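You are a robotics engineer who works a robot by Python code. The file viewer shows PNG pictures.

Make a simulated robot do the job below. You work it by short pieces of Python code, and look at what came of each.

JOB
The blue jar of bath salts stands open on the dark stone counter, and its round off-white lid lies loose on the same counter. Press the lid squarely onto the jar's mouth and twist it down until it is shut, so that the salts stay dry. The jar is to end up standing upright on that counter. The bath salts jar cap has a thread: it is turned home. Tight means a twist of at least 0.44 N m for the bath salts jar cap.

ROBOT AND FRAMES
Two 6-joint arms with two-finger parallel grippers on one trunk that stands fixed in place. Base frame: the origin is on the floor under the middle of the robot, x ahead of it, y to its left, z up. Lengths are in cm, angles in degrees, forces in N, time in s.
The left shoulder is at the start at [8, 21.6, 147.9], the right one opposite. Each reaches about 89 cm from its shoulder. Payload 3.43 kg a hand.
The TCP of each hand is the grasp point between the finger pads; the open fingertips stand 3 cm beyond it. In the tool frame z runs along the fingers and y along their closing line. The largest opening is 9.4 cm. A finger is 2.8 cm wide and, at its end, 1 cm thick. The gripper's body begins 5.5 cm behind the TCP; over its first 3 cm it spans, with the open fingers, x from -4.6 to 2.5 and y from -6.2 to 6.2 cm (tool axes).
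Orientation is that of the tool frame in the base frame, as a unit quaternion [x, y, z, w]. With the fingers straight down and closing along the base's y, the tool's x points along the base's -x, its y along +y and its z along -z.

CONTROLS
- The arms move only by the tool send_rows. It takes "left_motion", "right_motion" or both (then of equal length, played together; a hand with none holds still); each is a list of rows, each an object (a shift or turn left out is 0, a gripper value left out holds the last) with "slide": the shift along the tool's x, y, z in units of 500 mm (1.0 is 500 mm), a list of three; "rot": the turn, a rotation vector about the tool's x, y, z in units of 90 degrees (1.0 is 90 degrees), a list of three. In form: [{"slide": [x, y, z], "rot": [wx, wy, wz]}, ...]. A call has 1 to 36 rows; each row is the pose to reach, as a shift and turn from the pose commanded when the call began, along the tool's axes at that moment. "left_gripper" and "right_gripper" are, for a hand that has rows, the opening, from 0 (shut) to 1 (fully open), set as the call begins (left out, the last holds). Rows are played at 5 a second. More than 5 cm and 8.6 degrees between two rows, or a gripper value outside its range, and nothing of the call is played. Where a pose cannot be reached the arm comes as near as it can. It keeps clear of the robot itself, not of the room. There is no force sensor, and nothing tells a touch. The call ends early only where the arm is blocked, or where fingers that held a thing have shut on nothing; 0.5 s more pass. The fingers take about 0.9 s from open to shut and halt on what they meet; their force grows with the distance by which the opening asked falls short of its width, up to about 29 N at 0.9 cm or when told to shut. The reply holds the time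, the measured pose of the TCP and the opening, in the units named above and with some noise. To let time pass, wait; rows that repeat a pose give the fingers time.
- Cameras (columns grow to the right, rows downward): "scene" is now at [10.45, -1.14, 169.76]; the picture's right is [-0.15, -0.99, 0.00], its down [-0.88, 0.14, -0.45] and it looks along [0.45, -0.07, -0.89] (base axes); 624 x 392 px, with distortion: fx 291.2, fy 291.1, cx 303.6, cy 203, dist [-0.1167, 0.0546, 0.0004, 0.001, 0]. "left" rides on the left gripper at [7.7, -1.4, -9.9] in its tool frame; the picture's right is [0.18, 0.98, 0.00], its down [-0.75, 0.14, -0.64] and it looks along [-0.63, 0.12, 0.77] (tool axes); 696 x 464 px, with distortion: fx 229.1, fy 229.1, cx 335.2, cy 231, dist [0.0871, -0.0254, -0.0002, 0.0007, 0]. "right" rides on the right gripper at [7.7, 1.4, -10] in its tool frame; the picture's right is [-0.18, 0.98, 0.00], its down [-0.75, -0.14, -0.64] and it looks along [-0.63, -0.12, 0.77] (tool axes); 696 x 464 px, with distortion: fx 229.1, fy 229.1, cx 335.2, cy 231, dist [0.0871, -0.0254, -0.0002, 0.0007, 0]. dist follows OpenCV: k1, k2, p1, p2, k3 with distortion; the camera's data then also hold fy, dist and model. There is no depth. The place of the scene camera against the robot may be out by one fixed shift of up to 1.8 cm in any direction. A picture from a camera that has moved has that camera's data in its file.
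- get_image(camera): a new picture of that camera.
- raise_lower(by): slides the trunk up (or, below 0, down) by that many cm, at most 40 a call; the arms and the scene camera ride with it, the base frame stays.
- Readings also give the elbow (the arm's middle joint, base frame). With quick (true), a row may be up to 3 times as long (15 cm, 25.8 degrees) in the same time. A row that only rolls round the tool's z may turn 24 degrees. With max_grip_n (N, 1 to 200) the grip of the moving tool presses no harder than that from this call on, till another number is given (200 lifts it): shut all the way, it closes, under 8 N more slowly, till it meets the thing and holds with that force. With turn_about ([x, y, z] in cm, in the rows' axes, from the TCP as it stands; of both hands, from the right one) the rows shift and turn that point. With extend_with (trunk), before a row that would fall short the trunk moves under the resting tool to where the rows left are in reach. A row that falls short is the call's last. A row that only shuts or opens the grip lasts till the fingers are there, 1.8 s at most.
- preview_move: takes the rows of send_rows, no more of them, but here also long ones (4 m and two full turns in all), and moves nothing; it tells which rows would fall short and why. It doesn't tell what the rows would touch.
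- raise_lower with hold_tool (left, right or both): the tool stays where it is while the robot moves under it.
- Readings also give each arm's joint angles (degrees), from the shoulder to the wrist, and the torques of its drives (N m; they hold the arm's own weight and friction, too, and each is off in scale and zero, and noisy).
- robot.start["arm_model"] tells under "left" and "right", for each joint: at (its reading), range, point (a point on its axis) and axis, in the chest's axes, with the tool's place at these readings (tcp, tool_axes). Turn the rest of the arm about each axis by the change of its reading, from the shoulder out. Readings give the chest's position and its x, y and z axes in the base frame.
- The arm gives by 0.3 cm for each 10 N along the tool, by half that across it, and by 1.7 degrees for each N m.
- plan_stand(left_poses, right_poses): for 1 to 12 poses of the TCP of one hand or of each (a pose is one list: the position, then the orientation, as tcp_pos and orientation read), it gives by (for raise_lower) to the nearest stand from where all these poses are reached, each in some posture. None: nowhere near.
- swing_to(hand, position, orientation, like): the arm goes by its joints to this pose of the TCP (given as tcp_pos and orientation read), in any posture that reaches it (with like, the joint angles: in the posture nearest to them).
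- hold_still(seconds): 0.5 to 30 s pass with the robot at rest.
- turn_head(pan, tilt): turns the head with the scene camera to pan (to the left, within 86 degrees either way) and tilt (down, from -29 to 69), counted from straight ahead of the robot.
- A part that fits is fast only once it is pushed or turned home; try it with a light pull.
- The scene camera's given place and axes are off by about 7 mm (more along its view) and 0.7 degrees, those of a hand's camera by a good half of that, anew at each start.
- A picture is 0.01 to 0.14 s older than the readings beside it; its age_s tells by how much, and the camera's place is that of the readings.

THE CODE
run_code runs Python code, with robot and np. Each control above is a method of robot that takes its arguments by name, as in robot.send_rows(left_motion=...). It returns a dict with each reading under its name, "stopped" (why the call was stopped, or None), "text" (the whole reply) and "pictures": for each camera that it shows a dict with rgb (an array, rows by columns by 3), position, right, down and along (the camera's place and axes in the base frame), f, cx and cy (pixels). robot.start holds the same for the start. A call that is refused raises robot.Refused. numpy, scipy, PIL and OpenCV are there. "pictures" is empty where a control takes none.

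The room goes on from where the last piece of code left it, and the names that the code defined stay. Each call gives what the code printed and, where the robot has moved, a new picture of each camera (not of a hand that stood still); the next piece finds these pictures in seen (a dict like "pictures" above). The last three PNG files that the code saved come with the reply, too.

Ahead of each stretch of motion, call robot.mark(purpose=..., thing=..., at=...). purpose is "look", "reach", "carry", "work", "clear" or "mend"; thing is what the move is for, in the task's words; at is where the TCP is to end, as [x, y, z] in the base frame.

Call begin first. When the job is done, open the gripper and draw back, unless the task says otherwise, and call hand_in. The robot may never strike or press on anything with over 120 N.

Request:
begin()

```text
The code runs in /workdir/runs/start0.
time: 0.0
left_tcp_pos: [58.65, 18.58, 106.88]
left_orientation: [0.0, 1.0, 0.0, 0.0]
left_gripper_width: 9.38
left_joint angles: [-3.3, 28.0, 0.0, 86.5, 0.0, -114.5, 3.3]
left_joint torques: [0.21, 17.41, 0.22, 7.14, -0.08, -0.08, -0.03]
left_elbow: [28.29, 20.62, 117.59]
right_tcp_pos: [60.36, -20.66, 106.85]
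right_orientation: [0.0, 1.0, 0.0, 0.0]
right_gripper_width: 9.42
right_joint angles: [-0.9, 30.6, 0.0, 82.1, 0.0, -112.7, 0.9]
right_joint torques: [0.92, 19.83, 1.67, 6.94, 0.12, 0.06, 0.03]
right_elbow: [29.37, -21.09, 118.43]
trunk travel left (down, up): [-81.0, 3.0]
chest position: [-0.06, -0.01, 147.81]
chest axes: [[1.0, 0.0002, -0.0003], [-0.0002, 1.0, 0.0], [0.0003, 0.0, 1.0]]
head pan, tilt: [-8.8, 63.1]
at 0 s; pictures: scene, right, left
```

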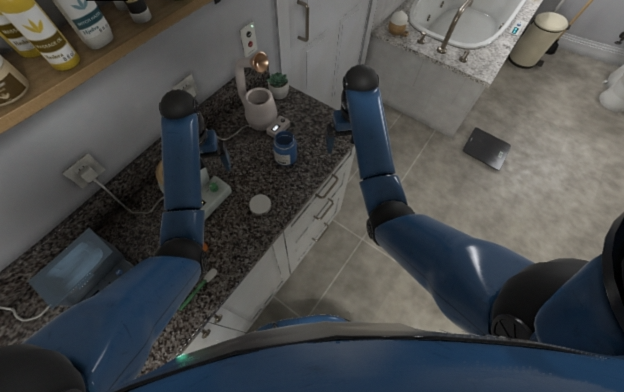

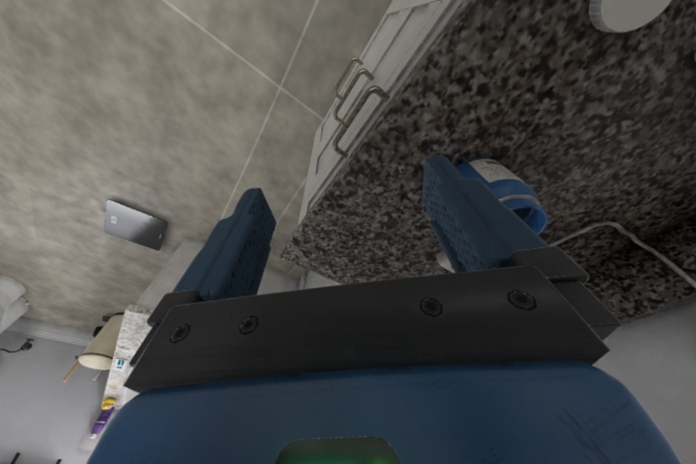

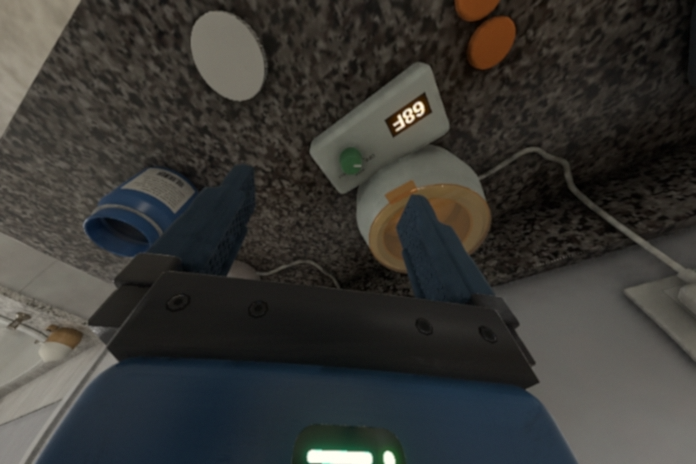

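```python
import cv2, json
from PIL import Image
S=robot.start
print(S.keys())
for k,v in S.items():
    if k not in('pictures','text'): print(k,v)
for c,p in S['pictures'].items():
    print(c,{k:v for k,v in p.items() if k!='rgb'})
def crop(p,x0,y0,x1,y1,s,name,gam=1.0):
    im=p['rgb'][y0:y1,x0:x1]
    im=cv2.resize(im,None,fx=s,fy=s,interpolation=cv2.INTER_CUBIC)
    if gam!=1: im=(255*(im/255.)**gam).astype(np.uint8)
    Image.fromarray(im).save(name)
P0=S['pictures']
crop(P0['scene'],200,70,360,240,6,'a.png',0.7)
crop(P0['left'],60,0,300,290,4,'b.png',0.7)
crop(P0['right'],420,0,696,270,4,'c.png',0.7)
```

```text
dict_keys(['stopped', 'text', 'time', 'left_tcp_pos', 'left_orientation', 'left_gripper_width', 'left_joint angles', 'left_joint torques', 'left_elbow', 'right_tcp_pos', 'right_orientation', 'right_gripper_width', 'right_joint angles', 'right_joint torques', 'right_elbow', 'trunk travel left (down, up)', 'chest position', 'chest axes', 'head pan, tilt', 'pictures', 'arm_model'])
stopped None
time 0.0
left_tcp_pos [58.65, 18.58, 106.88]
left_orientation [0.0, 1.0, 0.0, 0.0]
left_gripper_width 9.38
left_joint angles [-3.3, 28.0, 0.0, 86.5, 0.0, -114.5, 3.3]
left_joint torques [0.21, 17.41, 0.22, 7.14, -0.08, -0.08, -0.03]
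left_elbow [28.29, 20.62, 117.59]
right_tcp_pos [60.36, -20.66, 106.85]
right_orientation [0.0, 1.0, 0.0, 0.0]
right_gripper_width 9.42
right_joint angles [-0.9, 30.6, 0.0, 82.1, 0.0, -112.7, 0.9]
right_joint torques [0.92, 19.83, 1.67, 6.94, 0.12, 0.06, 0.03]
right_elbow [29.37, -21.09, 118.43]
trunk travel left (down, up) [-81.0, 3.0]
chest position [-0.06, -0.01, 147.81]
chest axes [[1.0, 0.0002, -0.0003], [-0.0002, 1.0, 0.0], [0.0003, 0.0, 1.0]]
head pan, tilt [-8.8, 63.1]
arm_model {'left': {'at': [-3.33, 27.99, 0.0, 86.47, 0.0, -114.45, 3.34], 'range': [[-107.0, 107.0], [-66.0, 124.0], [0.0, 0.0], [2.0, 147.0], [-164.0, 164.0], [-115.0, 115.0], [-172.0, 172.0]], 'point': [[7.95, 21.56, 10.21], [7.96, 21.56, 0.02], [13.05, 21.27, -9.58], [28.21, 20.39, -30.24], [38.97, 19.76, -29.4], [58.59, 18.62, -20.46], [58.59, 18.62, -27.46]], 'axis': [[-0.0003, 0.0, 1.0], [-0.0581, -0.9983, 0.0], [0.0, 0.0, 0.0], [-0.0581, -0.9983, 0.0], [-0.9087, 0.0529, -0.4142], [-0.0581, -0.9983, -0.0001], [-0.0003, 0.0, 1.0]], 'slides': [False, False, False, False, False, False, False], 'tcp': [58.6, 18.62, -40.96], 'tool_axes': [[-1.0, -0.0002, -0.0003], [-0.0002, 1.0, 0.0], [0.0003, 0.0, -1.0]]}, 'right': {'at': [-0.94, 30.57, 0.0, 82.12, 0.0, -112.68, 0.93], 'range': [[-107.0, 107.0], [-66.0, 124.0], [0.0, 0.0], [2.0, 147.0], [-164.0, 164.0], [-115.0, 115.0], [-172.0, 172.0]], 'point': [[7.95, -21.56, 10.21], [7.96, -21.56, 0.02], [13.49, -21.47, -9.34], [29.58, -21.21, -29.29], [40.38, -21.03, -28.79], [60.3, -20.7, -20.45], [60.3, -20.7, -27.45]], 'axis': [[0.0003, 0.0, -1.0], [0.0164, -0.9999, 0.0], [0.0, 0.0, 0.0], [0.0164, -0.9999, 0.0], [0.9224, 0.0152, 0.386], [0.0164, -0.9999, 0.0001], [0.0004, 0.0, -1.0]], 'slides': [False, False, False, False, False, False, False], 'tcp': [60.31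, -20.7, -40.95], 'tool_axes': [[-1.0, -0.0002, -0.0004], [-0.0002, 1.0, 0.0], [0.0004, 0.0, -1.0]]}}
scene {'position': array([ 10.45,  -1.14, 169.76]), 'right': array([-0.1525, -0.9883,  0.    ]), 'down': array([-0.8813,  0.136 , -0.4526]), 'along': array([ 0.4473, -0.0691, -0.8917]), 'f': 291.2, 'cx': 303.6, 'cy': 203.0, 'fy': 291.1, 'dist': array([-0.1167,  0.0546,  0.0004,  0.001 ,  0.    ]), 'model': 'radial', 'age_s': 0.027}
right {'position': array([ 52.62, -19.32, 116.87]), 'right': array([ 0.1819,  0.9833, -0.001 ]), 'down': array([ 0.7527, -0.1386,  0.6436]), 'along': array([ 0.6328, -0.1179, -0.7654]), 'f': 229.1, 'cx': 335.2, 'cy': 231.0, 'fy': 229.1, 'dist': array([ 0.0871, -0.0254, -0.0002,  0.0007,  0.    ]), 'model': 'radial', 'age_s': 0.03}
left {'position': array([ 50.87,  17.13, 116.78]), 'right': array([-1.850e-01,  9.827e-01, -5.000e-04]), 'down': array([0.7538, 0.1422, 0.6415]), 'along': array([ 0.6305,  0.1183, -0.7672]), 'f': 229.1, 'cx': 335.2, 'cy': 231.0, 'fy': 229.1, 'dist': array([ 0.0871, -0.0254, -0.0002,  0.0007,  0.    ]), 'model': 'radial', 'age_s': 0.031}
at 0 s; pictures: a.png, b.png, c.png
```

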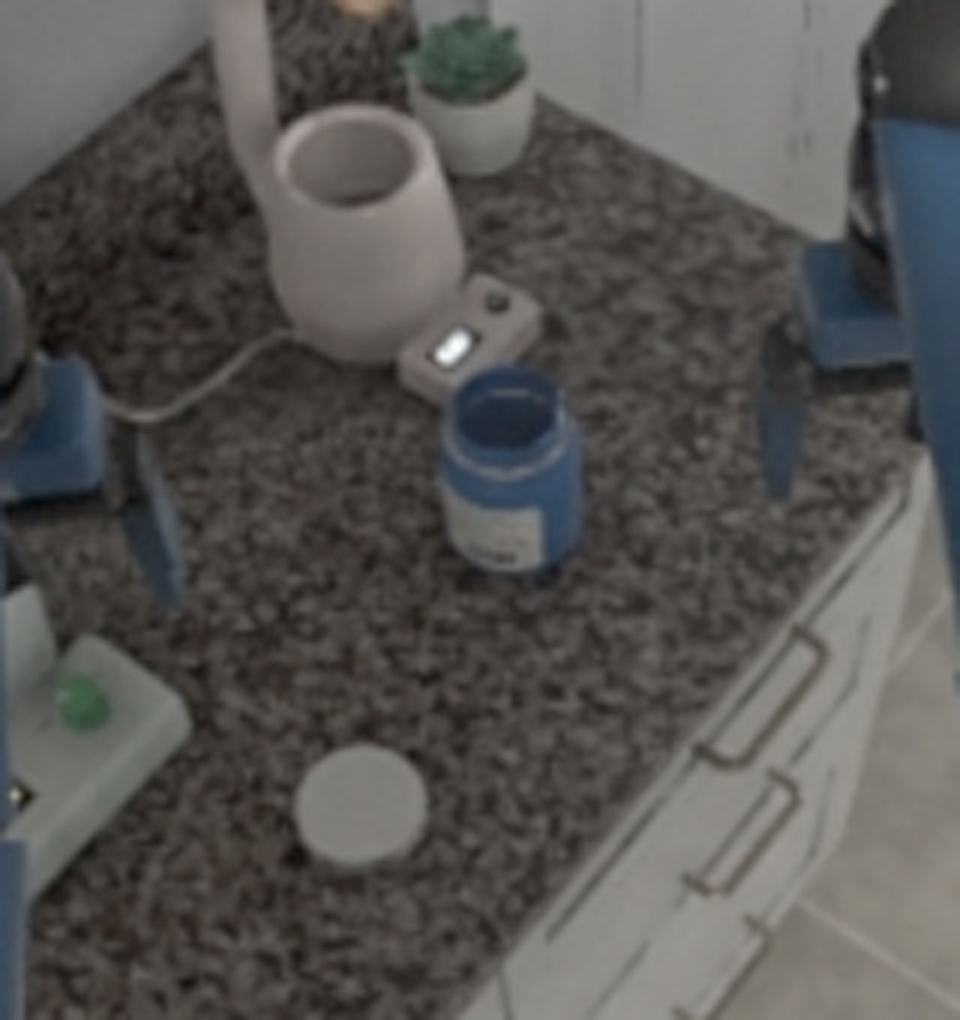

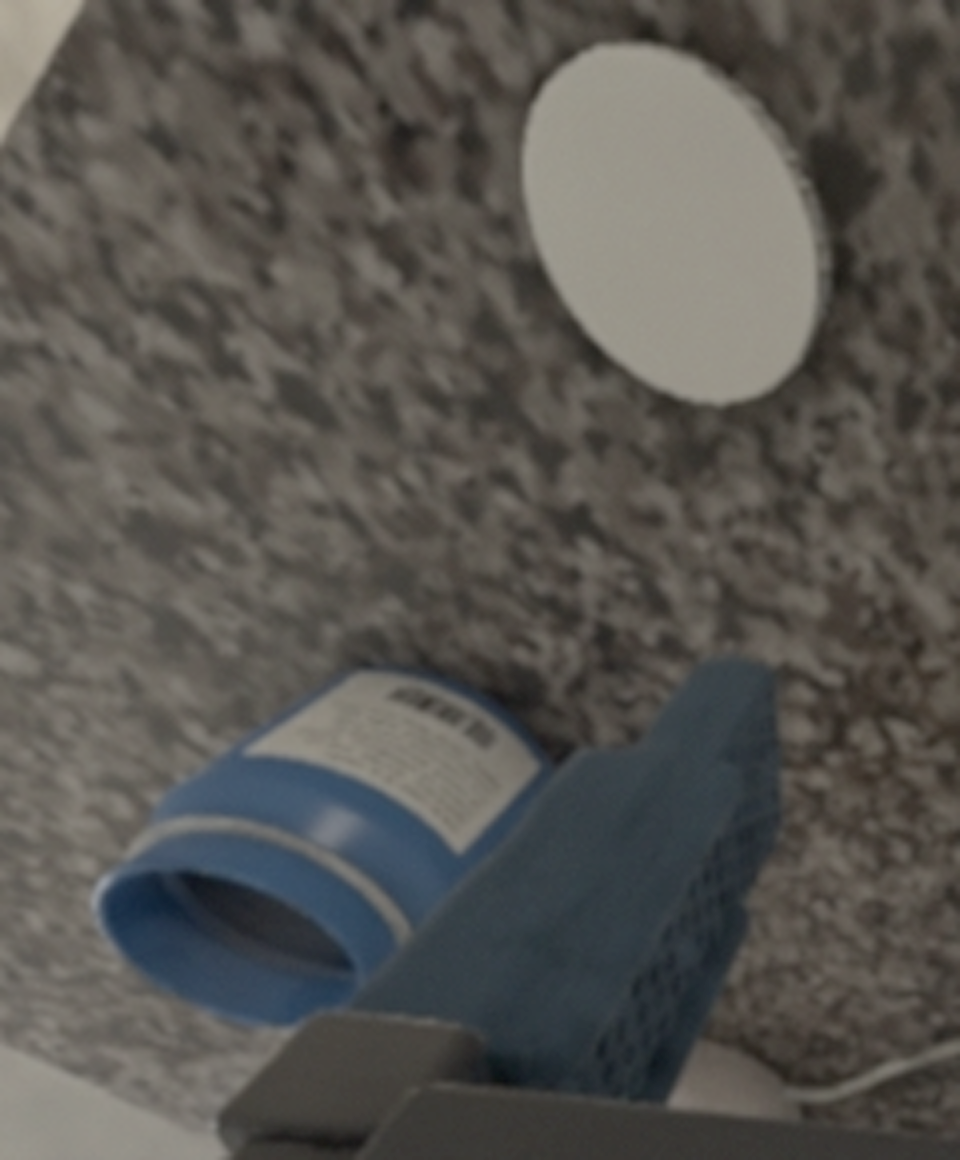

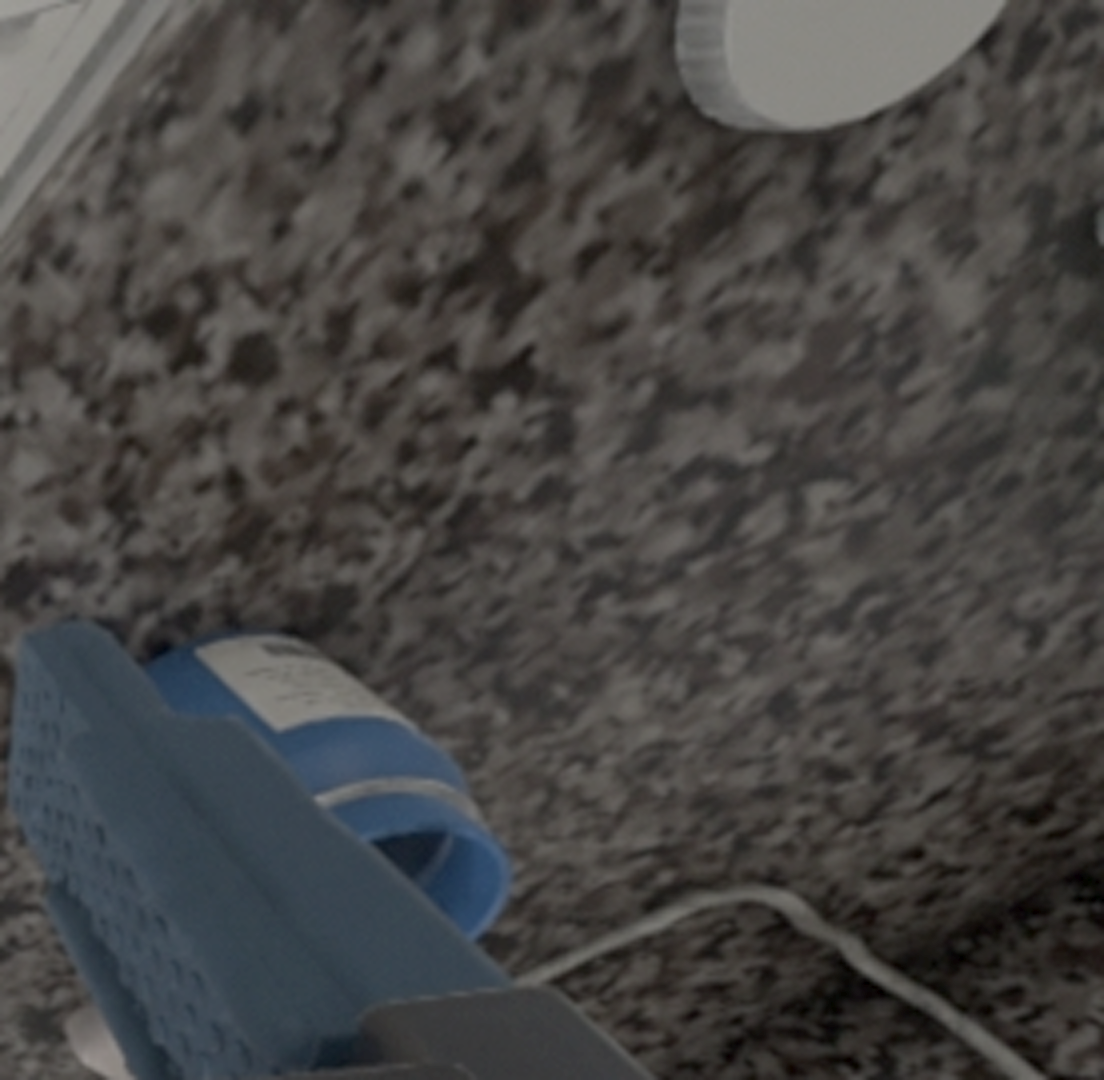

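```python
from scipy.spatial.transform import Rotation as Rot
from scipy.optimize import least_squares
from scipy import ndimage as ndi
np.set_printoptions(precision=3,suppress=True,linewidth=160)
def Kof(p): return np.array([[p['f'],0,p['cx']],[0,p.get('fy',p['f']),p['cy']],[0,0,1.]])
def Rof(p):
    M=np.array([p['right'],p['down'],p['along']],float)
    u,s,vt=np.linalg.svd(M); return u@vt
def proj(p,X):
    X=np.atleast_2d(np.array(X,float)); c=(X-np.array(p['position']))@Rof(p).T
    x=c[:,0]/c[:,2]; y=c[:,1]/c[:,2]; k1,k2,p1,p2,k3=p['dist']; r2=x*x+y*y
    d=1+k1*r2+k2*r2**2+k3*r2**3
    xd=x*d+2*p1*x*y+p2*(r2+2*x*x); yd=y*d+p1*(r2+2*y*y)+2*p2*x*y
    return np.stack([p['f']*xd+p['cx'],p['fy']*yd+p['cy']],1)
def ray(p,uv):
    uv=np.atleast_2d(np.array(uv,float))
    n=cv2.undistortPointsIter(uv.reshape(-1,1,2),Kof(p),np.array(p['dist'],float),None,None,(3,100,1e-10)).reshape(-1,2)
    d=np.c_[n,np.ones(len(n))]@Rof(p)
    return d/np.linalg.norm(d,axis=1,keepdims=True)
def onz(p,uv,z):
    d=ray(p,uv); o=np.array(p['position']); return o+d*((z-o[2])/d[:,2])[:,None]
def tri(obs):
    A=np.zeros((3,3));b=np.zeros(3)
    for p,uv in obs:
        d=ray(p,uv)[0]; M=np.eye(3)-np.outer(d,d); A+=M;b+=M@np.array(p['position'])
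    X=np.linalg.solve(A,b)
    return X,[ (proj(p,X)[0]-uv).round(1) for p,uv in obs]
def avg(cam,n=6):
    ps=[]
    for i in range(n):
        r=robot.get_image(camera=cam); ps.append(r['pictures'][cam])
    q=dict(ps[-1]); q['rgb']=np.mean([p['rgb'].astype(float) for p in ps],0).round().astype(np.uint8)
    for k in('position','right','down','along'): q[k]=np.mean([p[k] for p in ps],0)
    return q
r=robot.get_image(camera='left'); print(r.keys()); print(r['text'])
A0={c:avg(c) for c in('scene','left','right')}
def c2(x,y,x0,y0,s): return np.array([x0+(x+.5)/s-.5,y0+(y+.5)/s-.5])
print('lid',tri([(A0['scene'],c2(361,803,200,70,6)),(A0['left'],c2(668,222,60,0,4))]))
print('mouth',tri([(A0['scene'],c2(505,407,200,70,6)),(A0['left'],c2(237,945,60,0,4)),(A0['right'],c2(415,885,420,0,4))]))
print('label',tri([(A0['scene'],c2(541,511,200,70,6)),(A0['left'],c2(243,752,60,0,4)),(A0['right'],c2(278,732,420,0,4))]))
print('label b',tri([(A0['scene'],c2(543,565,200,70,6)),(A0['left'],c2(357,672,60,0,4)),(A0['right'],c2(195,650,420,0,4))]))
print('knob',tri([(A0['scene'],c2(83,700,200,70,6)),(A0['left'],np.array([351,162]))]))
for c in A0: print(c,A0[c]['position'],A0[c]['along'])
crop(A0['scene'],0,0,624,392,2.5,'a.png',0.7)
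```

```text
dict_keys(['stopped', 'text', 'taken', 'pictures'])
taken
lid (array([54.886,  6.362, 85.48 ]), [array([ 0.2, -0.4]), array([ 1. , -1.1])])
mouth (array([71.518, -3.22 , 96.978]), [array([-2.9, -0.6]), array([-6.5, -5.2]), array([-5.7,  2.4])])
label (array([68.627, -4.797, 92.207]), [array([-2.1, -2.4]), array([-3.5, -5. ]), array([-4.3, -2.4])])
label b (array([68.623, -4.776, 86.853]), [array([-1.8, -2. ]), array([-2.1, -4.6]), array([-3.3, -1.1])])
knob (array([63.971, 21.787, 84.922]), [array([-0.3,  0.2]), array([-0.7,  0.2])])
scene [ 10.45  -1.14 169.76] [ 0.447 -0.069 -0.892]
left [ 50.87  17.13 116.78] [ 0.63   0.118 -0.767]
right [ 52.62 -19.32 116.87] [ 0.633 -0.118 -0.765]
at 0 s; pictures: a.png
```

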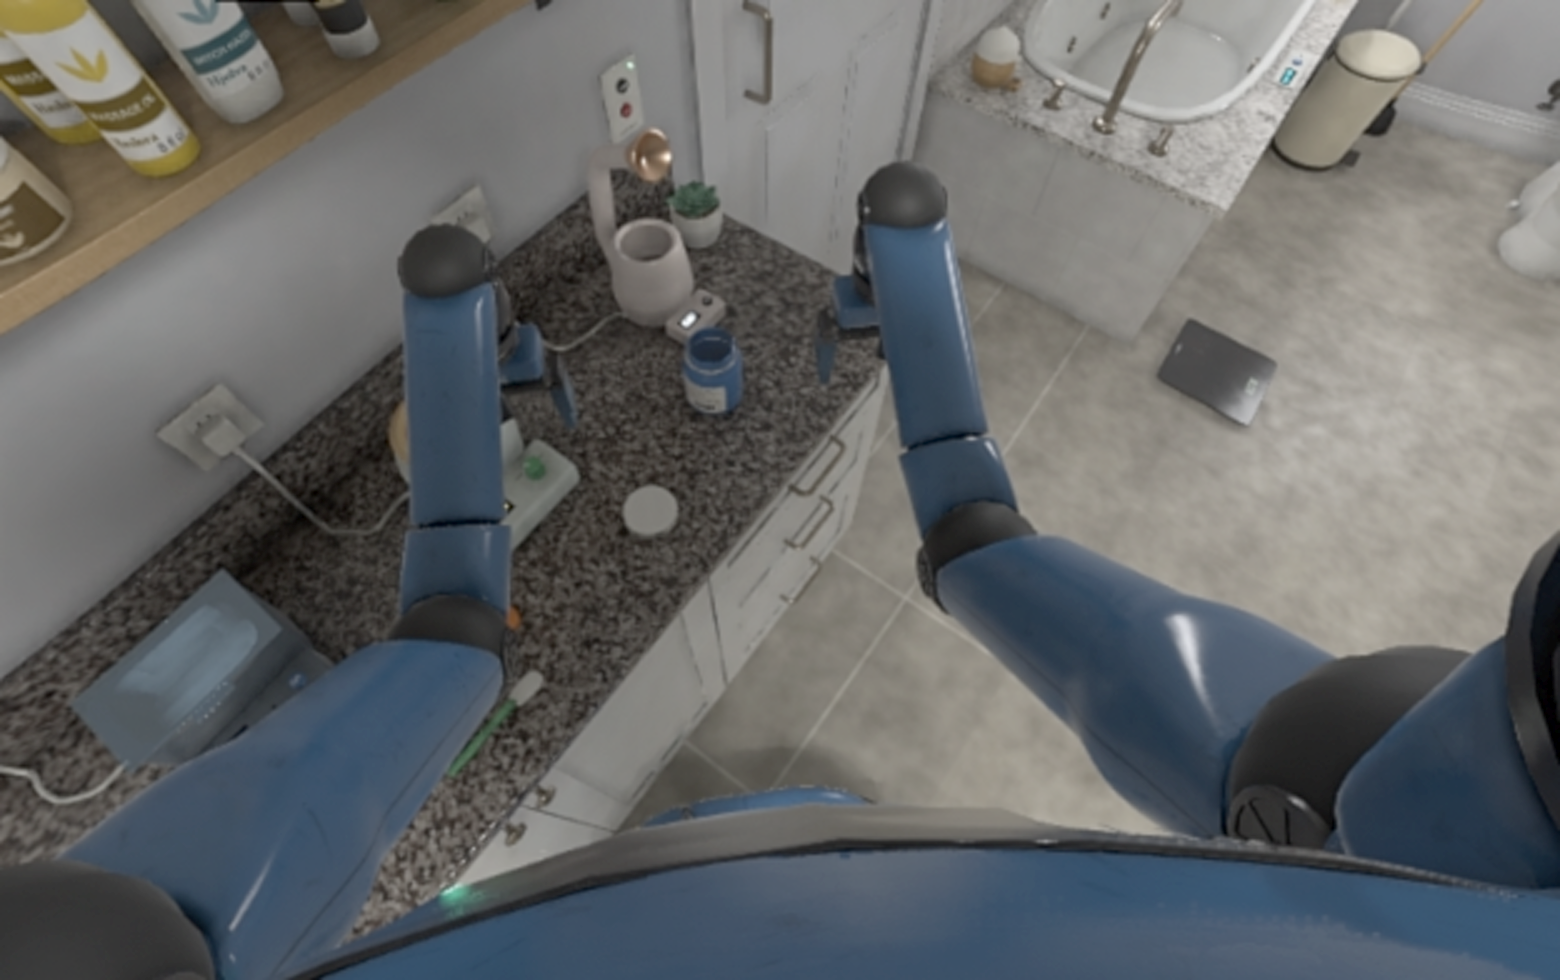

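```python
def ortho(p,z,x0,x1,y0,y1,res=0.1):
    xs=np.arange(x1,x0,-res); ys=np.arange(y1,y0,-res)
    X,Y=np.meshgrid(xs,ys,indexing='ij')
    uv=proj(p,np.c_[X.ravel(),Y.ravel(),np.full(X.size,z)]).astype(np.float32)
    return cv2.remap(p['rgb'],uv[:,0].reshape(X.shape),uv[:,1].reshape(X.shape),cv2.INTER_CUBIC)
def g(im,gam=0.7): return (255*(im/255.)**gam).astype(np.uint8)
ims=[ortho(A0[c],84,40,95,-25,25) for c in('scene','left','right')]
Image.fromarray(g(np.hstack(ims))).save('a.png')
def hp(im,s1=1.5,s2=12):
    a=im.astype(np.float32).mean(2); return ndi.gaussian_filter(a,s1)-ndi.gaussian_filter(a,s2)
for z in (82,83,84,85):
    out=[]
    for (cx,cy) in[(60,-4),(62,2),(56,-2),(63,8),(63,-9)]:
        a=hp(ortho(A0['left'],z,cx-3,cx+3,cy-3,cy+3)); b=hp(ortho(A0['right'],z,cx-7,cx+7,cy-7,cy+7))
        m=cv2.matchTemplate(b,a,cv2.TM_CCOEFF_NORMED); i,j=np.unravel_index(m.argmax(),m.shape)
        out.append((round(float(m.max()),2),round(-(i-40)*.1,1),round(-(j-40)*.1,1)))
    print(z,[tuple(map(float,o)) for o in out])
```

```text
82 [(0.38, 2.1, -2.6), (0.37, -2.8, 4.0), (0.29, 2.0, 0.5), (0.34, 3.9, 2.5), (0.27, -3.1, -3.7)]
83 [(0.97, -0.7, 3.6), (0.62, -0.7, 3.7), (0.57, -0.8, 3.6), (0.91, -0.7, 3.7), (0.97, -0.7, 3.5)]
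84 [(0.98, -0.6, 2.4), (0.87, -0.6, 2.5), (0.63, -0.7, 2.4), (0.94, -0.6, 2.5), (0.98, -0.6, 2.4)]
85 [(0.97, -0.6, 1.2), (0.98, -0.6, 1.3), (0.62, -0.6, 1.2), (0.96, -0.6, 1.3), (0.97, -0.5, 1.2)]
at 0 s; pictures: a.png
```

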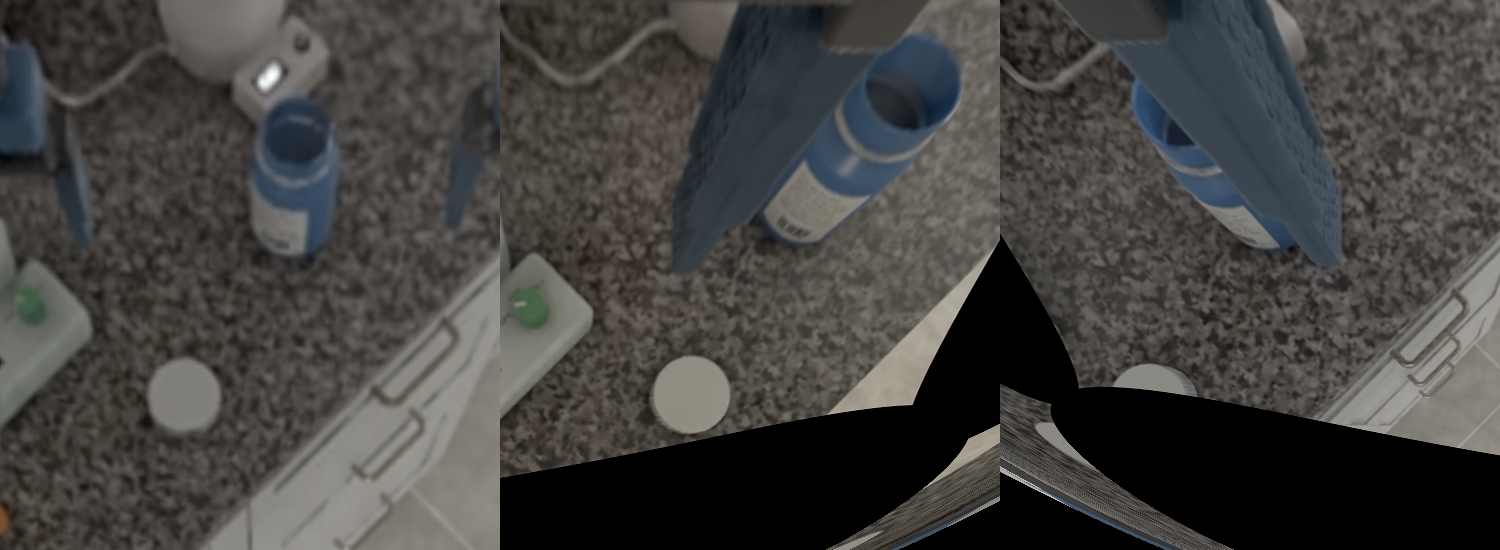

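```python
CAL={c:np.zeros(6) for c in('scene','left','right')}; ZC=86.05
def cal(p,cam,e=None):
    e=CAL[cam] if e is None else e
    R=Rof(p); q=dict(p)
    R2=Rot.from_rotvec(np.radians(e[3:])).as_matrix()@R
    q['position']=np.array(p['position'])+R.T@e[:3]; q['right'],q['down'],q['along']=R2
    return q
def valid(p,X):
    c=(X-np.array(p['position']))@Rof(p).T
    r=np.hypot(c[:,0],c[:,1])/np.maximum(c[:,2],1e-6)
    uv=proj(p,X); h,w=p['rgb'].shape[:2]
    return (c[:,2]>0)&(r<1.65)&(uv[:,0]>2)&(uv[:,0]<w-3)&(uv[:,1]>2)&(uv[:,1]<h-3)
def orth2(p,z,box,res):
    x0,x1,y0,y1=box
    xs=np.arange(x1,x0,-res); ys=np.arange(y1,y0,-res)
    X,Y=np.meshgrid(xs,ys,indexing='ij'); P=np.c_[X.ravel(),Y.ravel(),np.full(X.size,z)]
    uv=np.clip(proj(p,P),-1e4,1e4).astype(np.float32)
    im=cv2.remap(p['rgb'],uv[:,0].reshape(X.shape),uv[:,1].reshape(X.shape),cv2.INTER_CUBIC)
    ok=valid(p,P).reshape(X.shape)&(X+Y>47.5)
    f=ndi.gaussian_filter(im.astype(np.float32),(2,2,0))
    ok&=(f[...,2]<f[...,0]*1.08+2)
    a=np.log(im.astype(np.float32).mean(2)+8)
    sd=np.sqrt(ndi.gaussian_filter((ndi.gaussian_filter(a,1)-ndi.gaussian_filter(a,5))**2,4))
    ok&=sd>0.025
    return im,ok,X,Y
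def match(va,vb,box=(35,95,-30,35),res=0.1,hw=16,sr=14,step=22,th=0.85):
    (ca,pa),(cb,pb)=VIEWS[va],VIEWS[vb]
    qa,qb=cal(pa,ca),cal(pb,cb)
    ia,oa,X,Y=orth2(qa,ZC,box,res); ib,ob,_,_=orth2(qb,ZC,box,res)
    s=2.5 if 'scene' in(ca,cb) else 1.2
    a=hp(ia,1 if ca=='scene' else s,8); b=hp(ib,1 if cb=='scene' else s,8)
    out=[]
    for i in range(hw+sr,X.shape[0]-hw-sr-1,step):
        for j in range(hw+sr,X.shape[1]-hw-sr-1,step):
            sl=np.s_[i-hw-4:i+hw+5,j-hw-4:j+hw+5]
            if oa[sl].mean()<0.98 or ob[sl].mean()<0.98: continue
            m=cv2.matchTemplate(b[i-hw-sr:i+hw+sr+1,j-hw-sr:j+hw+sr+1],a[i-hw:i+hw+1,j-hw:j+hw+1],cv2.TM_CCOEFF_NORMED)
            u,v=np.unravel_index(m.argmax(),m.shape)
            if m.max()<th or min(u,v)==0 or max(u,v)==2*sr: continue
            du=.5*(m[u-1,v]-m[u+1,v])/(m[u-1,v]-2*m[u,v]+m[u+1,v]); dv=.5*(m[u,v-1]-m[u,v+1])/(m[u,v-1]-2*m[u,v]+m[u,v+1])
            Pa=[X[i,j],Y[i,j],ZC]; Pb=[X[i,j]-(u+du-sr)*res,Y[i,j]-(v+dv-sr)*res,ZC]
            out.append(np.r_[proj(qa,Pa)[0],proj(qb,Pb)[0]])
    return np.array(out).reshape(-1,4)
VIEWS={'s0':('scene',A0['scene']),'l0':('left',A0['left']),'r0':('right',A0['right'])}
M={}
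for pr in[('l0','r0'),('l0','s0'),('r0','s0')]:
    M[pr]=match(*pr); print(pr,len(M[pr]))
VE={}
def ba():
    global ZC
    names=list(VIEWS)
    def unpack(x): 
        E={'scene':x[0:6],'left':x[6:12],'right':x[12:18]}
        return E,x[18],{n:x[19+6*i:25+6*i] for i,n in enumerate(names)}
    def res(x,rep=False):
        E,z,V=unpack(x); out=[]
        Q={n:cal(VIEWS[n][1],VIEWS[n][0],E[VIEWS[n][0]]+V[n]) for n in names}
        for (a,b),m in M.items():
            if len(m)==0: continue
            d=(onz(Q[a],m[:,:2],z)-onz(Q[b],m[:,2:],z))[:,:2]
            if rep: print(a,b,len(m),'med err',np.median(np.linalg.norm(d,axis=1)).round(3))
            d=d.ravel()/(0.06 if 's' in(a[0],b[0]) else 0.03)
            out.append(np.sign(d)*np.sqrt(2*np.log1p(d*d/2)))
        out+= [E['scene']/np.array([1,1,1.2,.45,.45,.45]),E['left']/.25,E['right']/.25]
        out+= [V[n]/np.array([.03,.03,.03,.06,.06,.06]) for n in names]
        return np.concatenate(out)
    x0=np.r_[CAL['scene'],CAL['left'],CAL['right'],ZC,np.concatenate([VE.get(n,np.zeros(6)) for n in names])]
    s=least_squares(res,x0,max_nfev=60)
    E,z,V=unpack(s.x); CAL.update(E); ZC=z; VE.update(V); res(s.x,True)
    sd=np.sqrt(np.diag(np.linalg.inv(s.jac.T@s.jac)))
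    for i,c in enumerate(E): print(c,E[c],'sd',sd[6*i:6*i+6])
    print('ZC',z,sd[18])
def V(n): c,p=VIEWS[n]; return cal(p,c,CAL[c]+VE.get(n,0))
ba()
```

```text
('l0', 'r0') 133
('l0', 's0') 30
('r0', 's0') 108
l0 r0 133 med err 0.009
l0 s0 30 med err 0.022
r0 s0 108 med err 0.019
scene [-0.868 -1.012  0.151 -0.015 -0.12   0.319] sd [0.239 0.232 0.582 0.094 0.113 0.154]
left [-0.104 -0.062 -0.256 -0.168  0.023  0.042] sd [0.232 0.181 0.181 0.07  0.115 0.131]
right [ 0.117 -0.037  0.203  0.164  0.099 -0.135] sd [0.23  0.182 0.183 0.07  0.116 0.131]
ZC 86.24648788540033 0.32468250571444035
at 0 s; pictures: none, as the robot has not moved
```

```python
def circ(cx,cy,z,r,n=72,a0=0,a1=360):
    a=np.radians(np.linspace(a0,a1,n,endpoint=False)); return np.c_[cx+r*np.cos(a),cy+r*np.sin(a),np.full(n,z)]
def fitc(obs,x0,fix={}):
    def res(x):
        x=x.copy()
        for k,v in fix.items(): x[k]=v
        return np.concatenate([np.linalg.norm(onz(p,uv,x[2])[:,:2]-x[:2],axis=1)-x[3] for p,uv in obs])
    s=least_squares(res,np.array(x0,float),loss='soft_l1',f_scale=0.05); x=s.x
    for k,v in fix.items(): x[k]=v
    return x,np.abs(s.fun).mean()
def pts(l,x0,y0,s): return np.array([c2(x,y,x0,y0,s) for x,y in l])
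def over(p,curves,box,s,gam=0.7):
    x0,y0,x1,y1=box
    im=g(cv2.resize(p['rgb'][y0:y1,x0:x1],None,fx=s,fy=s,interpolation=cv2.INTER_CUBIC),gam).copy()
    cols=[(255,0,0),(0,255,0),(255,255,0),(255,0,255),(0,255,255),(255,128,0)]
    for k,c in enumerate(curves):
        for u,v in proj(p,c):
            if abs(u)<5000 and abs(v)<5000: cv2.circle(im,(int(round((u-x0+.5)*s-.5)),int(round((v-y0+.5)*s-.5))),1,cols[k%6],-1)
    return im
lidL=pts([(630,42),(560,72),(523,165),(545,280),(610,362),(715,406),(785,375),(818,280),(790,170),(715,75)],60,0,4)
lidR=pts([(727,30),(745,100),(810,129),(900,100),(970,45),(1003,3)],420,0,4)
lidS=pts([(361,745),(296,805),(358,863),(427,803)],200,70,6)
LID,e=fitc([(V('l0'),lidL),(V('r0'),lidR),(V('s0'),lidS)],[55,7,88,3.5]);print('lid',LID,e)
mL=pts([(98,905),(120,872),(170,862),(240,876),(310,915),(358,965),(280,1024),(210,1012),(140,972)],60,0,4)
mR=pts([(365,835),(430,822),(485,838),(509,875),(497,915),(478,936)],420,0,4)
mS=pts([(505,367),(451,410),(505,452),(562,408)],200,70,6)
MO,e=fitc([(V('l0'),mL),(V('r0'),mR),(V('s0'),mS)],[71,-3,97,3.2]);print('mouth',MO,e)
print('label',tri([(V('s0'),c2(541,511,200,70,6)),(V('l0'),c2(243,752,60,0,4)),(V('r0'),c2(278,732,420,0,4))]))
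print('label b',tri([(V('s0'),c2(543,565,200,70,6)),(V('l0'),c2(357,672,60,0,4)),(V('r0'),c2(195,650,420,0,4))]))
cs=[circ(*MO),circ(MO[0],MO[1],MO[2]-1.6,3.5),circ(MO[0],MO[1],93,3.9),circ(MO[0],MO[1],ZC+.3,3.9)]
Image.fromarray(np.hstack([over(V('l0'),cs,(70,150,220,270),5),over(V('r0'),cs,(430,140,580,260),5)])).save('a.png')
Image.fromarray(over(V('s0'),cs,(255,115,315,180),12)).save('b.png')
cs=[circ(*LID),circ(LID[0],LID[1],ZC,LID[3])]
Image.fromarray(np.hstack([over(V('l0'),cs,(180,0,290,110),6),over(V('r0'),cs,(576,0,696,110),6)])).save('c.png')
```

```text
lid [54.811  6.853 87.657  3.461] 0.05810957507528329
mouth [72.458 -3.459 96.859  3.002] 0.06731144327588012
label (array([68.774, -4.665, 92.604]), [array([-0.4, -0.4]), array([-0.6, -0.3]), array([-0.8, -1. ])])
label b (array([68.734, -4.65 , 87.349]), [array([-0.2, -0.2]), array([-0.2, -0.2]), array([-0.3, -0.3])])
at 0 s; pictures: a.png, b.png, c.png
```

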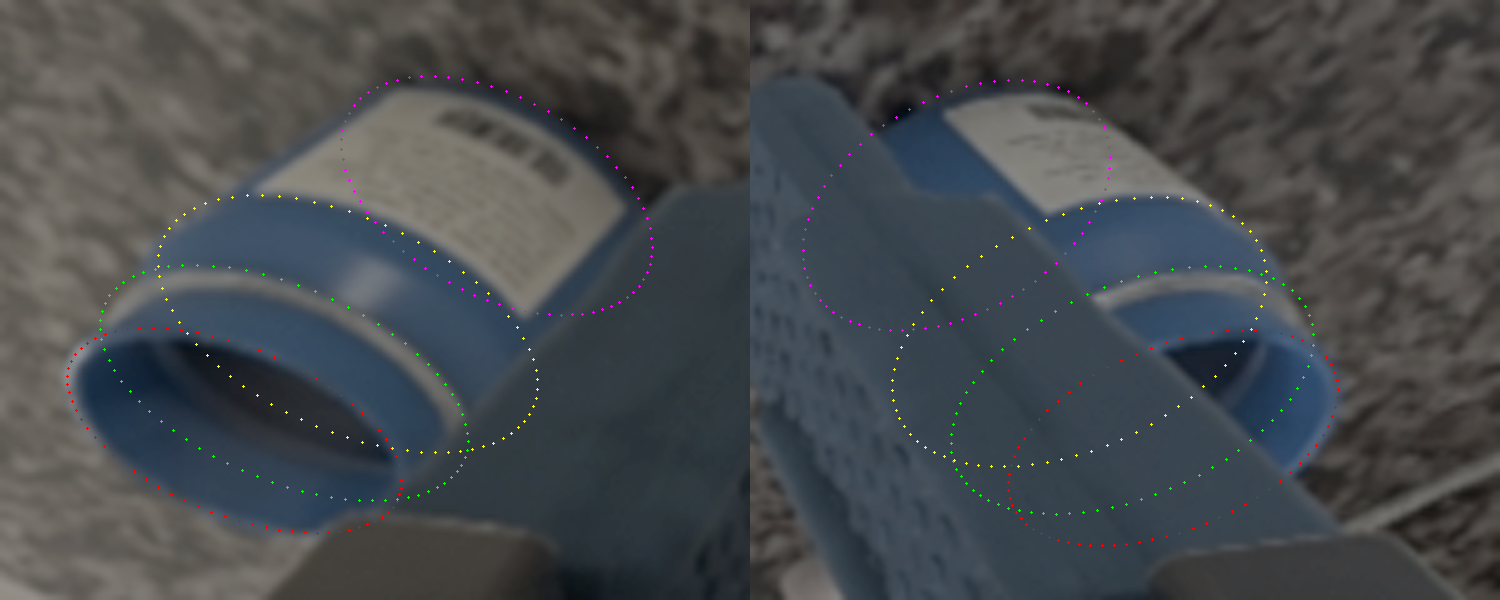

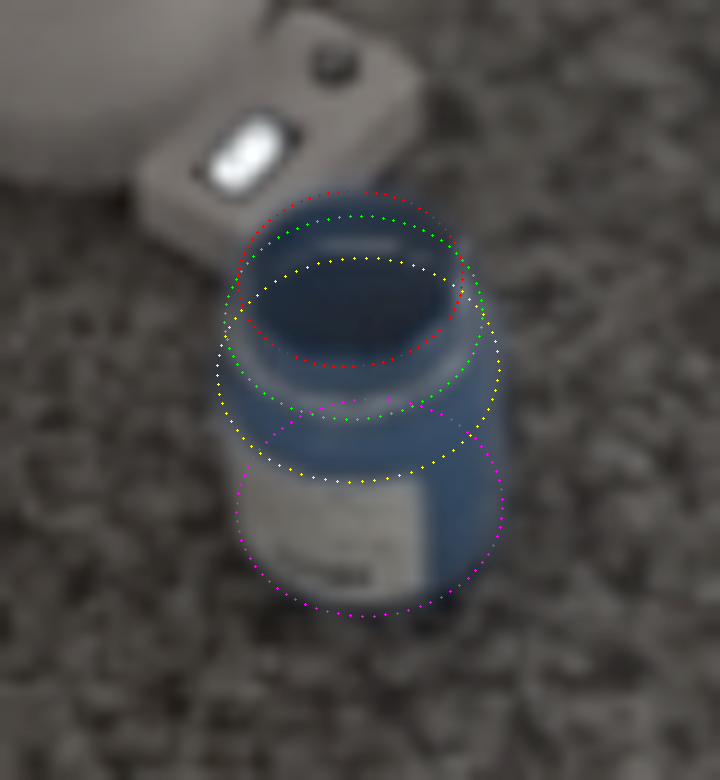

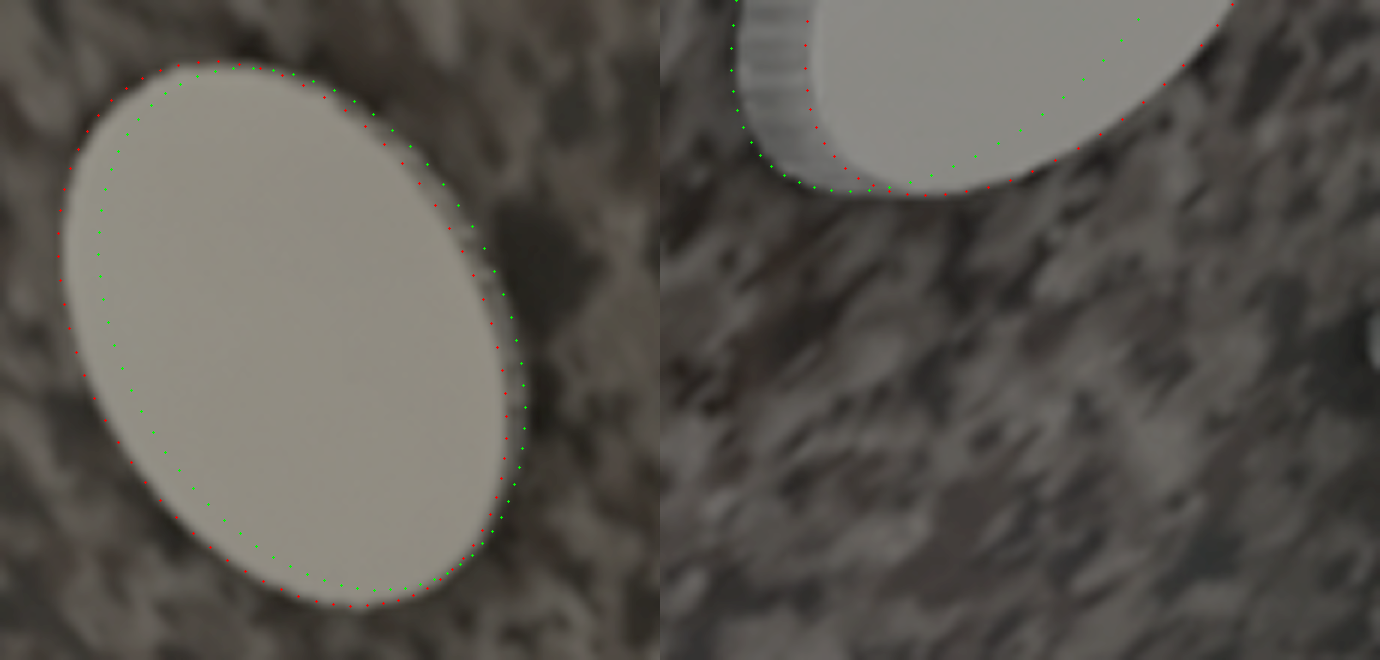

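```python
AM=S['arm_model']
def fk(h,q,cz=147.81,full=False):
    m=AM[h]; R=np.eye(3); t=np.zeros(3); P=[]
    for i in range(7):
        a=np.array(m['axis'][i]); p=np.array(m['point'][i]); P.append(R@p+t)
        if np.linalg.norm(a)<.5: continue
        Ri=Rot.from_rotvec(a/np.linalg.norm(a)*np.radians(q[i]-m['at'][i])).as_matrix()
        t=t+R@(p-Ri@p); R=R@Ri
    off=np.array([0,0,cz]); pos=R@np.array(m['tcp'])+t+off; RR=Rot.from_matrix(R@np.array(m['tool_axes']).T)
    return (pos,RR,np.array(P)+off) if full else (pos,RR)
def ik(h,pos,R,q0,cz):
    idx=[0,1,3,4,5,6]
    def f(x):
        q=np.zeros(7); q[idx]=x; p,r=fk(h,q,cz); return np.r_[p-pos,20*(r*R.inv()).as_rotvec()]
    s=least_squares(f,np.array(q0,float)[idx]); q=np.zeros(7); q[idx]=s.x; return q,np.linalg.norm(s.fun)
DOWN=Rot.from_quat([0,1,0,0])
def Rdown(psi): return Rot.from_euler('z',psi,degrees=True)*DOWN
def Rside(phi,th):
    p,t=np.radians([phi,th]); z=np.array([np.cos(p)*np.cos(t),np.sin(p)*np.cos(t),-np.sin(t)]); y=np.array([np.sin(p),-np.cos(p),0]); x=np.cross(y,z)
    return Rot.from_matrix(np.c_[x,y,z])
def rows(p0,R0,path):
    return [{'slide':[float(v) for v in R0.inv().apply(np.array(p)-p0)/50],'rot':[float(v) for v in (R0.inv()*R).as_rotvec(degrees=True)/90]} for p,R in path]
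def prof(n,a=2):
    v=np.minimum(1,np.minimum(np.arange(1,n+1),np.arange(n,0,-1))/(a+1.)); return np.cumsum(v)/v.sum()
def line(p0,R0,p1,R1,n,a=2):
    w=(R0.inv()*R1).as_rotvec()
    return [(np.array(p0)+s*(np.array(p1)-p0),R0*Rot.from_rotvec(s*w)) for s in prof(n,a)]
CMD={h:(np.array(S[h+'_tcp_pos']),Rot.from_quat(S[h+'_orientation'])) for h in('left','right')}
PHI,TH,PSI=48,8,146
u=np.array([np.cos(np.radians(PHI)),np.sin(np.radians(PHI)),0])
J0=np.array([MO[0],MO[1],0]); DZ=12
pR=J0-9*u+[0,0,92.2+DZ]; pL=np.array([LID[0],LID[1],93.3+DZ])
pathL=line(*CMD['left'],pL,Rdown(PSI),21); pathR=line(*CMD['right'],pR,Rside(PHI,TH),21)
for h,path in(('left',pathL),('right',pathR)):
    q=S[h+'_joint angles']
    for k,(p,R) in enumerate(path):
        q,e=ik(h,p,R,q,147.81); _,_,P=fk(h,q,147.81,True)
        if k%2==0: print(h,k,q.round(0),round(e,2),'wrist',P[5].round(0),'cam',(p+R.apply([7.7,0,-10])).round(0))
    if h=='left': qL=q
    else: qR=q
d=np.array([7.96,21.56,0])-J0; d/=np.linalg.norm(d); J1=J0+4.4*d; print('J1',J1)
cz=147.81-DZ
for p in (J0-u+[0,0,91.1],J1-u+[0,0,91.1]): print('R',ik('right',p,Rside(PHI,TH),qR,cz))
for p in ([LID[0],LID[1],89.4],[LID[0],LID[1],93],[59,4.2,97],[62,2.2,100.5],J1+[0,0,101.5],J1+[0,0,98.8]): print('L',p,ik('left',np.array(p),Rdown(PSI),qL,cz))
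print(robot.preview_move(left_motion=rows(*CMD['left'],pathL),right_motion=rows(*CMD['right'],pathR))['text'])
```

```text
left 0 [  -4.   28.    0.   86.    0. -114.    6.] 0.0 wrist [ 59.  18. 127.] cam [ 51.  18. 117.]
left 2 [  -5.   28.    0.   87.    0. -115.   20.] 0.0 wrist [ 58.  17. 127.] cam [ 51.  15. 117.]
left 4 [  -6.   27.    0.   88.    0. -115.   37.] 0.0 wrist [ 58.  16. 127.] cam [ 51.  12. 117.]
left 6 [  -8.   27.    0.   88.    0. -115.   54.] 0.0 wrist [ 57.  15. 127.] cam [ 52.   9. 116.]
left 8 [  -9.   26.    0.   88.    0. -114.   71.] 0.0 wrist [ 57.  14. 127.] cam [ 53.   7. 116.]
left 10 [ -11.   26.    0.   89.    0. -114.   88.] 0.0 wrist [ 57.  12. 127.] cam [ 55.   5. 116.]
left 12 [ -12.   25.    0.   89.    0. -114.  104.] 0.0 wrist [ 56.  11. 126.] cam [ 57.   3. 116.]
left 14 [ -14.   25.    0.   89.    0. -114.  121.] 0.0 wrist [ 56.  10. 126.] cam [ 58.   3. 116.]
left 16 [ -15.   25.    0.   89.    0. -114.  138.] 0.0 wrist [ 55.   9. 126.] cam [ 60.   2. 116.]
left 18 [ -17.   25.    0.   89.    0. -114.  155.] 0.0 wrist [ 55.   7. 126.] cam [ 61.   2. 115.]
left 20 [ -17.   25.    0.   89.    0. -114.  163.] 0.0 wrist [ 55.   7. 126.] cam [ 61.   3. 115.]
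right 0 [  -1.   31.    0.   81.    2. -113.    3.] 0.0 wrist [ 61. -21. 127.] cam [ 53. -21. 117.]
right 2 [   2.   33.    0.   76.   11. -113.   13.] 0.0 wrist [ 62. -23. 127.] cam [ 54. -20. 117.]
right 4 [   4.   35.    0.   71.   21. -111.   25.] 0.0 wrist [ 63. -26. 125.] cam [ 55. -19. 117.]
right 6 [   6.   36.    0.   66.   32. -107.   36.] 0.0 wrist [ 64. -28. 124.] cam [ 57. -19. 117.]
right 8 [   8.   35.    0.   63.   41. -102.   45.] 0.0 wrist [ 63. -30. 121.] cam [ 58. -19. 117.]
right 10 [ 10.  33.   0.  62.  50. -96.  55.] 0.0 wrist [ 62. -31. 119.] cam [ 59. -18. 117.]
right 12 [ 10.  30.   0.  62.  59. -89.  63.] 0.0 wrist [ 60. -31. 116.] cam [ 59. -18. 116.]
right 14 [ 10.  27.   0.  63.  67. -81.  71.] 0.0 wrist [ 58. -31. 113.] cam [ 60. -18. 115.]
right 16 [  9.  22.   0.  64.  74. -71.  79.] 0.0 wrist [ 56. -29. 110.] cam [ 60. -18. 115.]
right 18 [  6.  18.   0.  66.  81. -59.  85.] 0.0 wrist [ 54. -27. 108.] cam [ 60. -17. 114.]
right 20 [  5.  17.   0.  67.  85. -52.  88.] 0.0 wrist [ 53. -25. 107.] cam [ 61. -17. 113.]
J1 [68.356 -1.868  0.   ]
R (array([ -2.592,  28.593,   0.   ,  46.323,  93.761, -44.962,  76.661]), np.float64(1.0643930614935716e-08))
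R (array([ -4.789,  19.547,   0.   ,  60.803,  88.614, -42.699,  84.442]), np.float64(1.7028931578734405e-12))
L [np.float64(54.81080063955924), np.float64(6.852701906608711), 89.4] (array([ -17.437,   23.225,    0.   ,   84.076,    0.005, -107.307,  163.438]), np.float64(6.2484650916001655e-09))
L [np.float64(54.81080063955924), np.float64(6.852701906608711), 93] (array([ -17.437,   24.608,    0.   ,   88.528,    0.006, -113.143,  163.438]), np.float64(1.929156953168561e-08))
L [59, 4.2, 97] (array([ -18.792,   34.167,    0.   ,   79.903,    0.006, -114.076,  164.793]), np.float64(3.9232121785502867e-14))
L [62, 2.2, 100.5] (array([ -19.717,   41.866,    0.   ,   72.413,    0.006, -114.285,  165.718]), np.float64(5.87566225446331e-11))
L [ 68.356  -1.868 101.5  ] (array([-21.207,  58.645,   0.   ,  41.335,   0.006, -99.986, 167.208]), np.float64(1.1654507618503964e-09))
L [68.356 -1.868 98.8  ] (array([-21.207,  58.48 ,   0.   ,  36.829,   0.006, -95.315, 167.208]), np.float64(1.3665325214901553e-08))
every row is in reach
at 0 s; pictures: scene
```

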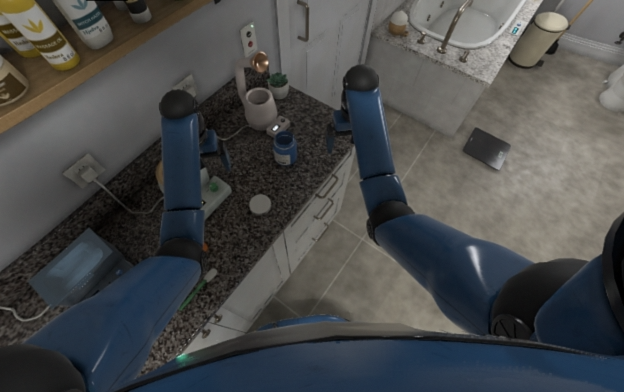

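```python
LOG=[]
def show(r):
    print('t',r['time'],'stopped',r['stopped'],'chest',r['chest position'])
    for h in('left','right'):
        e=(Rot.from_quat(r[h+'_orientation'])*CMD[h][1].inv()).as_rotvec(degrees=True)
        print(h,r[h+'_tcp_pos'],'err',np.array(r[h+'_tcp_pos'])-CMD[h][0],'rot err',e.round(2),'w',r[h+'_gripper_width'],'\n   q',r[h+'_joint angles'],'tau',r[h+'_joint torques'])
def go(L=None,R=None,**kw):
    if L: kw['left_motion']=rows(*CMD['left'],L)
    if R: kw['right_motion']=rows(*CMD['right'],R)
    r=robot.send_rows(**kw)
    if L: CMD['left']=(np.array(L[-1][0]),L[-1][1])
    if R: CMD['right']=(np.array(R[-1][0]),R[-1][1])
    LOG.append(r); show(r)
    if r['stopped']: print(r['text'])
    return r
robot.mark(purpose='reach',thing='the off-white lid (left hand) and the blue jar of bath salts (right hand)',at=[float(v) for v in pL])
r=go(pathL,pathR)
print(r['text'])
VIEWS['l1']=('left',avg('left')); VIEWS['r1']=('right',avg('right')); VIEWS['s1']=('scene',avg('scene'))
```

```text
t 4.7 stopped None chest [-0.06, -0.01, 147.81]
left [54.72, 6.84, 105.32] err [-0.091 -0.013  0.02 ] rot err [ 0.29  0.15 -0.19] w 9.38 
   q [-17.6, 24.8, 0.0, 88.9, -0.2, -113.9, 163.3] tau [0.14, 17.06, 0.19, 6.85, -0.06, -0.01, -0.09]
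right [66.36, -10.13, 104.11] err [-0.076  0.017 -0.09 ] rot err [0.32 0.14 0.17] w 9.42 
   q [4.9, 16.5, 0.0, 67.1, 84.9, -52.6, 88.3] tau [0.68, 17.12, 1.16, 7.47, 1.31, 0.08, 0.05]
time: 4.7
left_tcp_pos: [54.72, 6.84, 105.32]
left_orientation: [0.956, -0.294, -0.002, -0.002]
left_gripper_width: 9.38
left_joint angles: [-17.6, 24.8, 0.0, 88.9, -0.2, -113.9, 163.3]
left_joint torques: [0.14, 17.06, 0.19, 6.85, -0.06, -0.01, -0.09]
left_elbow: [25.53, 16.47, 116.57]
right_tcp_pos: [66.36, -10.13, 104.11]
right_orientation: [0.689, 0.306, 0.599, -0.27]
right_gripper_width: 9.42
right_joint angles: [4.9, 16.5, 0.0, 67.1, 84.9, -52.6, 88.3]
right_joint torques: [0.68, 17.12, 1.16, 7.47, 1.31, 0.08, 0.05]
right_elbow: [21.46, -22.75, 114.23]
left joints allow a turn about the tool's z of: [330.0, 0.0]
right joints allow a turn about the tool's z of: [80.0, -260.0]
trunk travel left (down, up): [-81.0, 3.0]
chest position: [-0.06, -0.01, 147.81]
chest axes: [[1.0, 0.0, -0.0003], [0.0, 1.0, 0.0], [0.0003, 0.0, 1.0]]
head pan, tilt: [-8.8, 63.1]
at 5 s; pictures: scene, right, left
```

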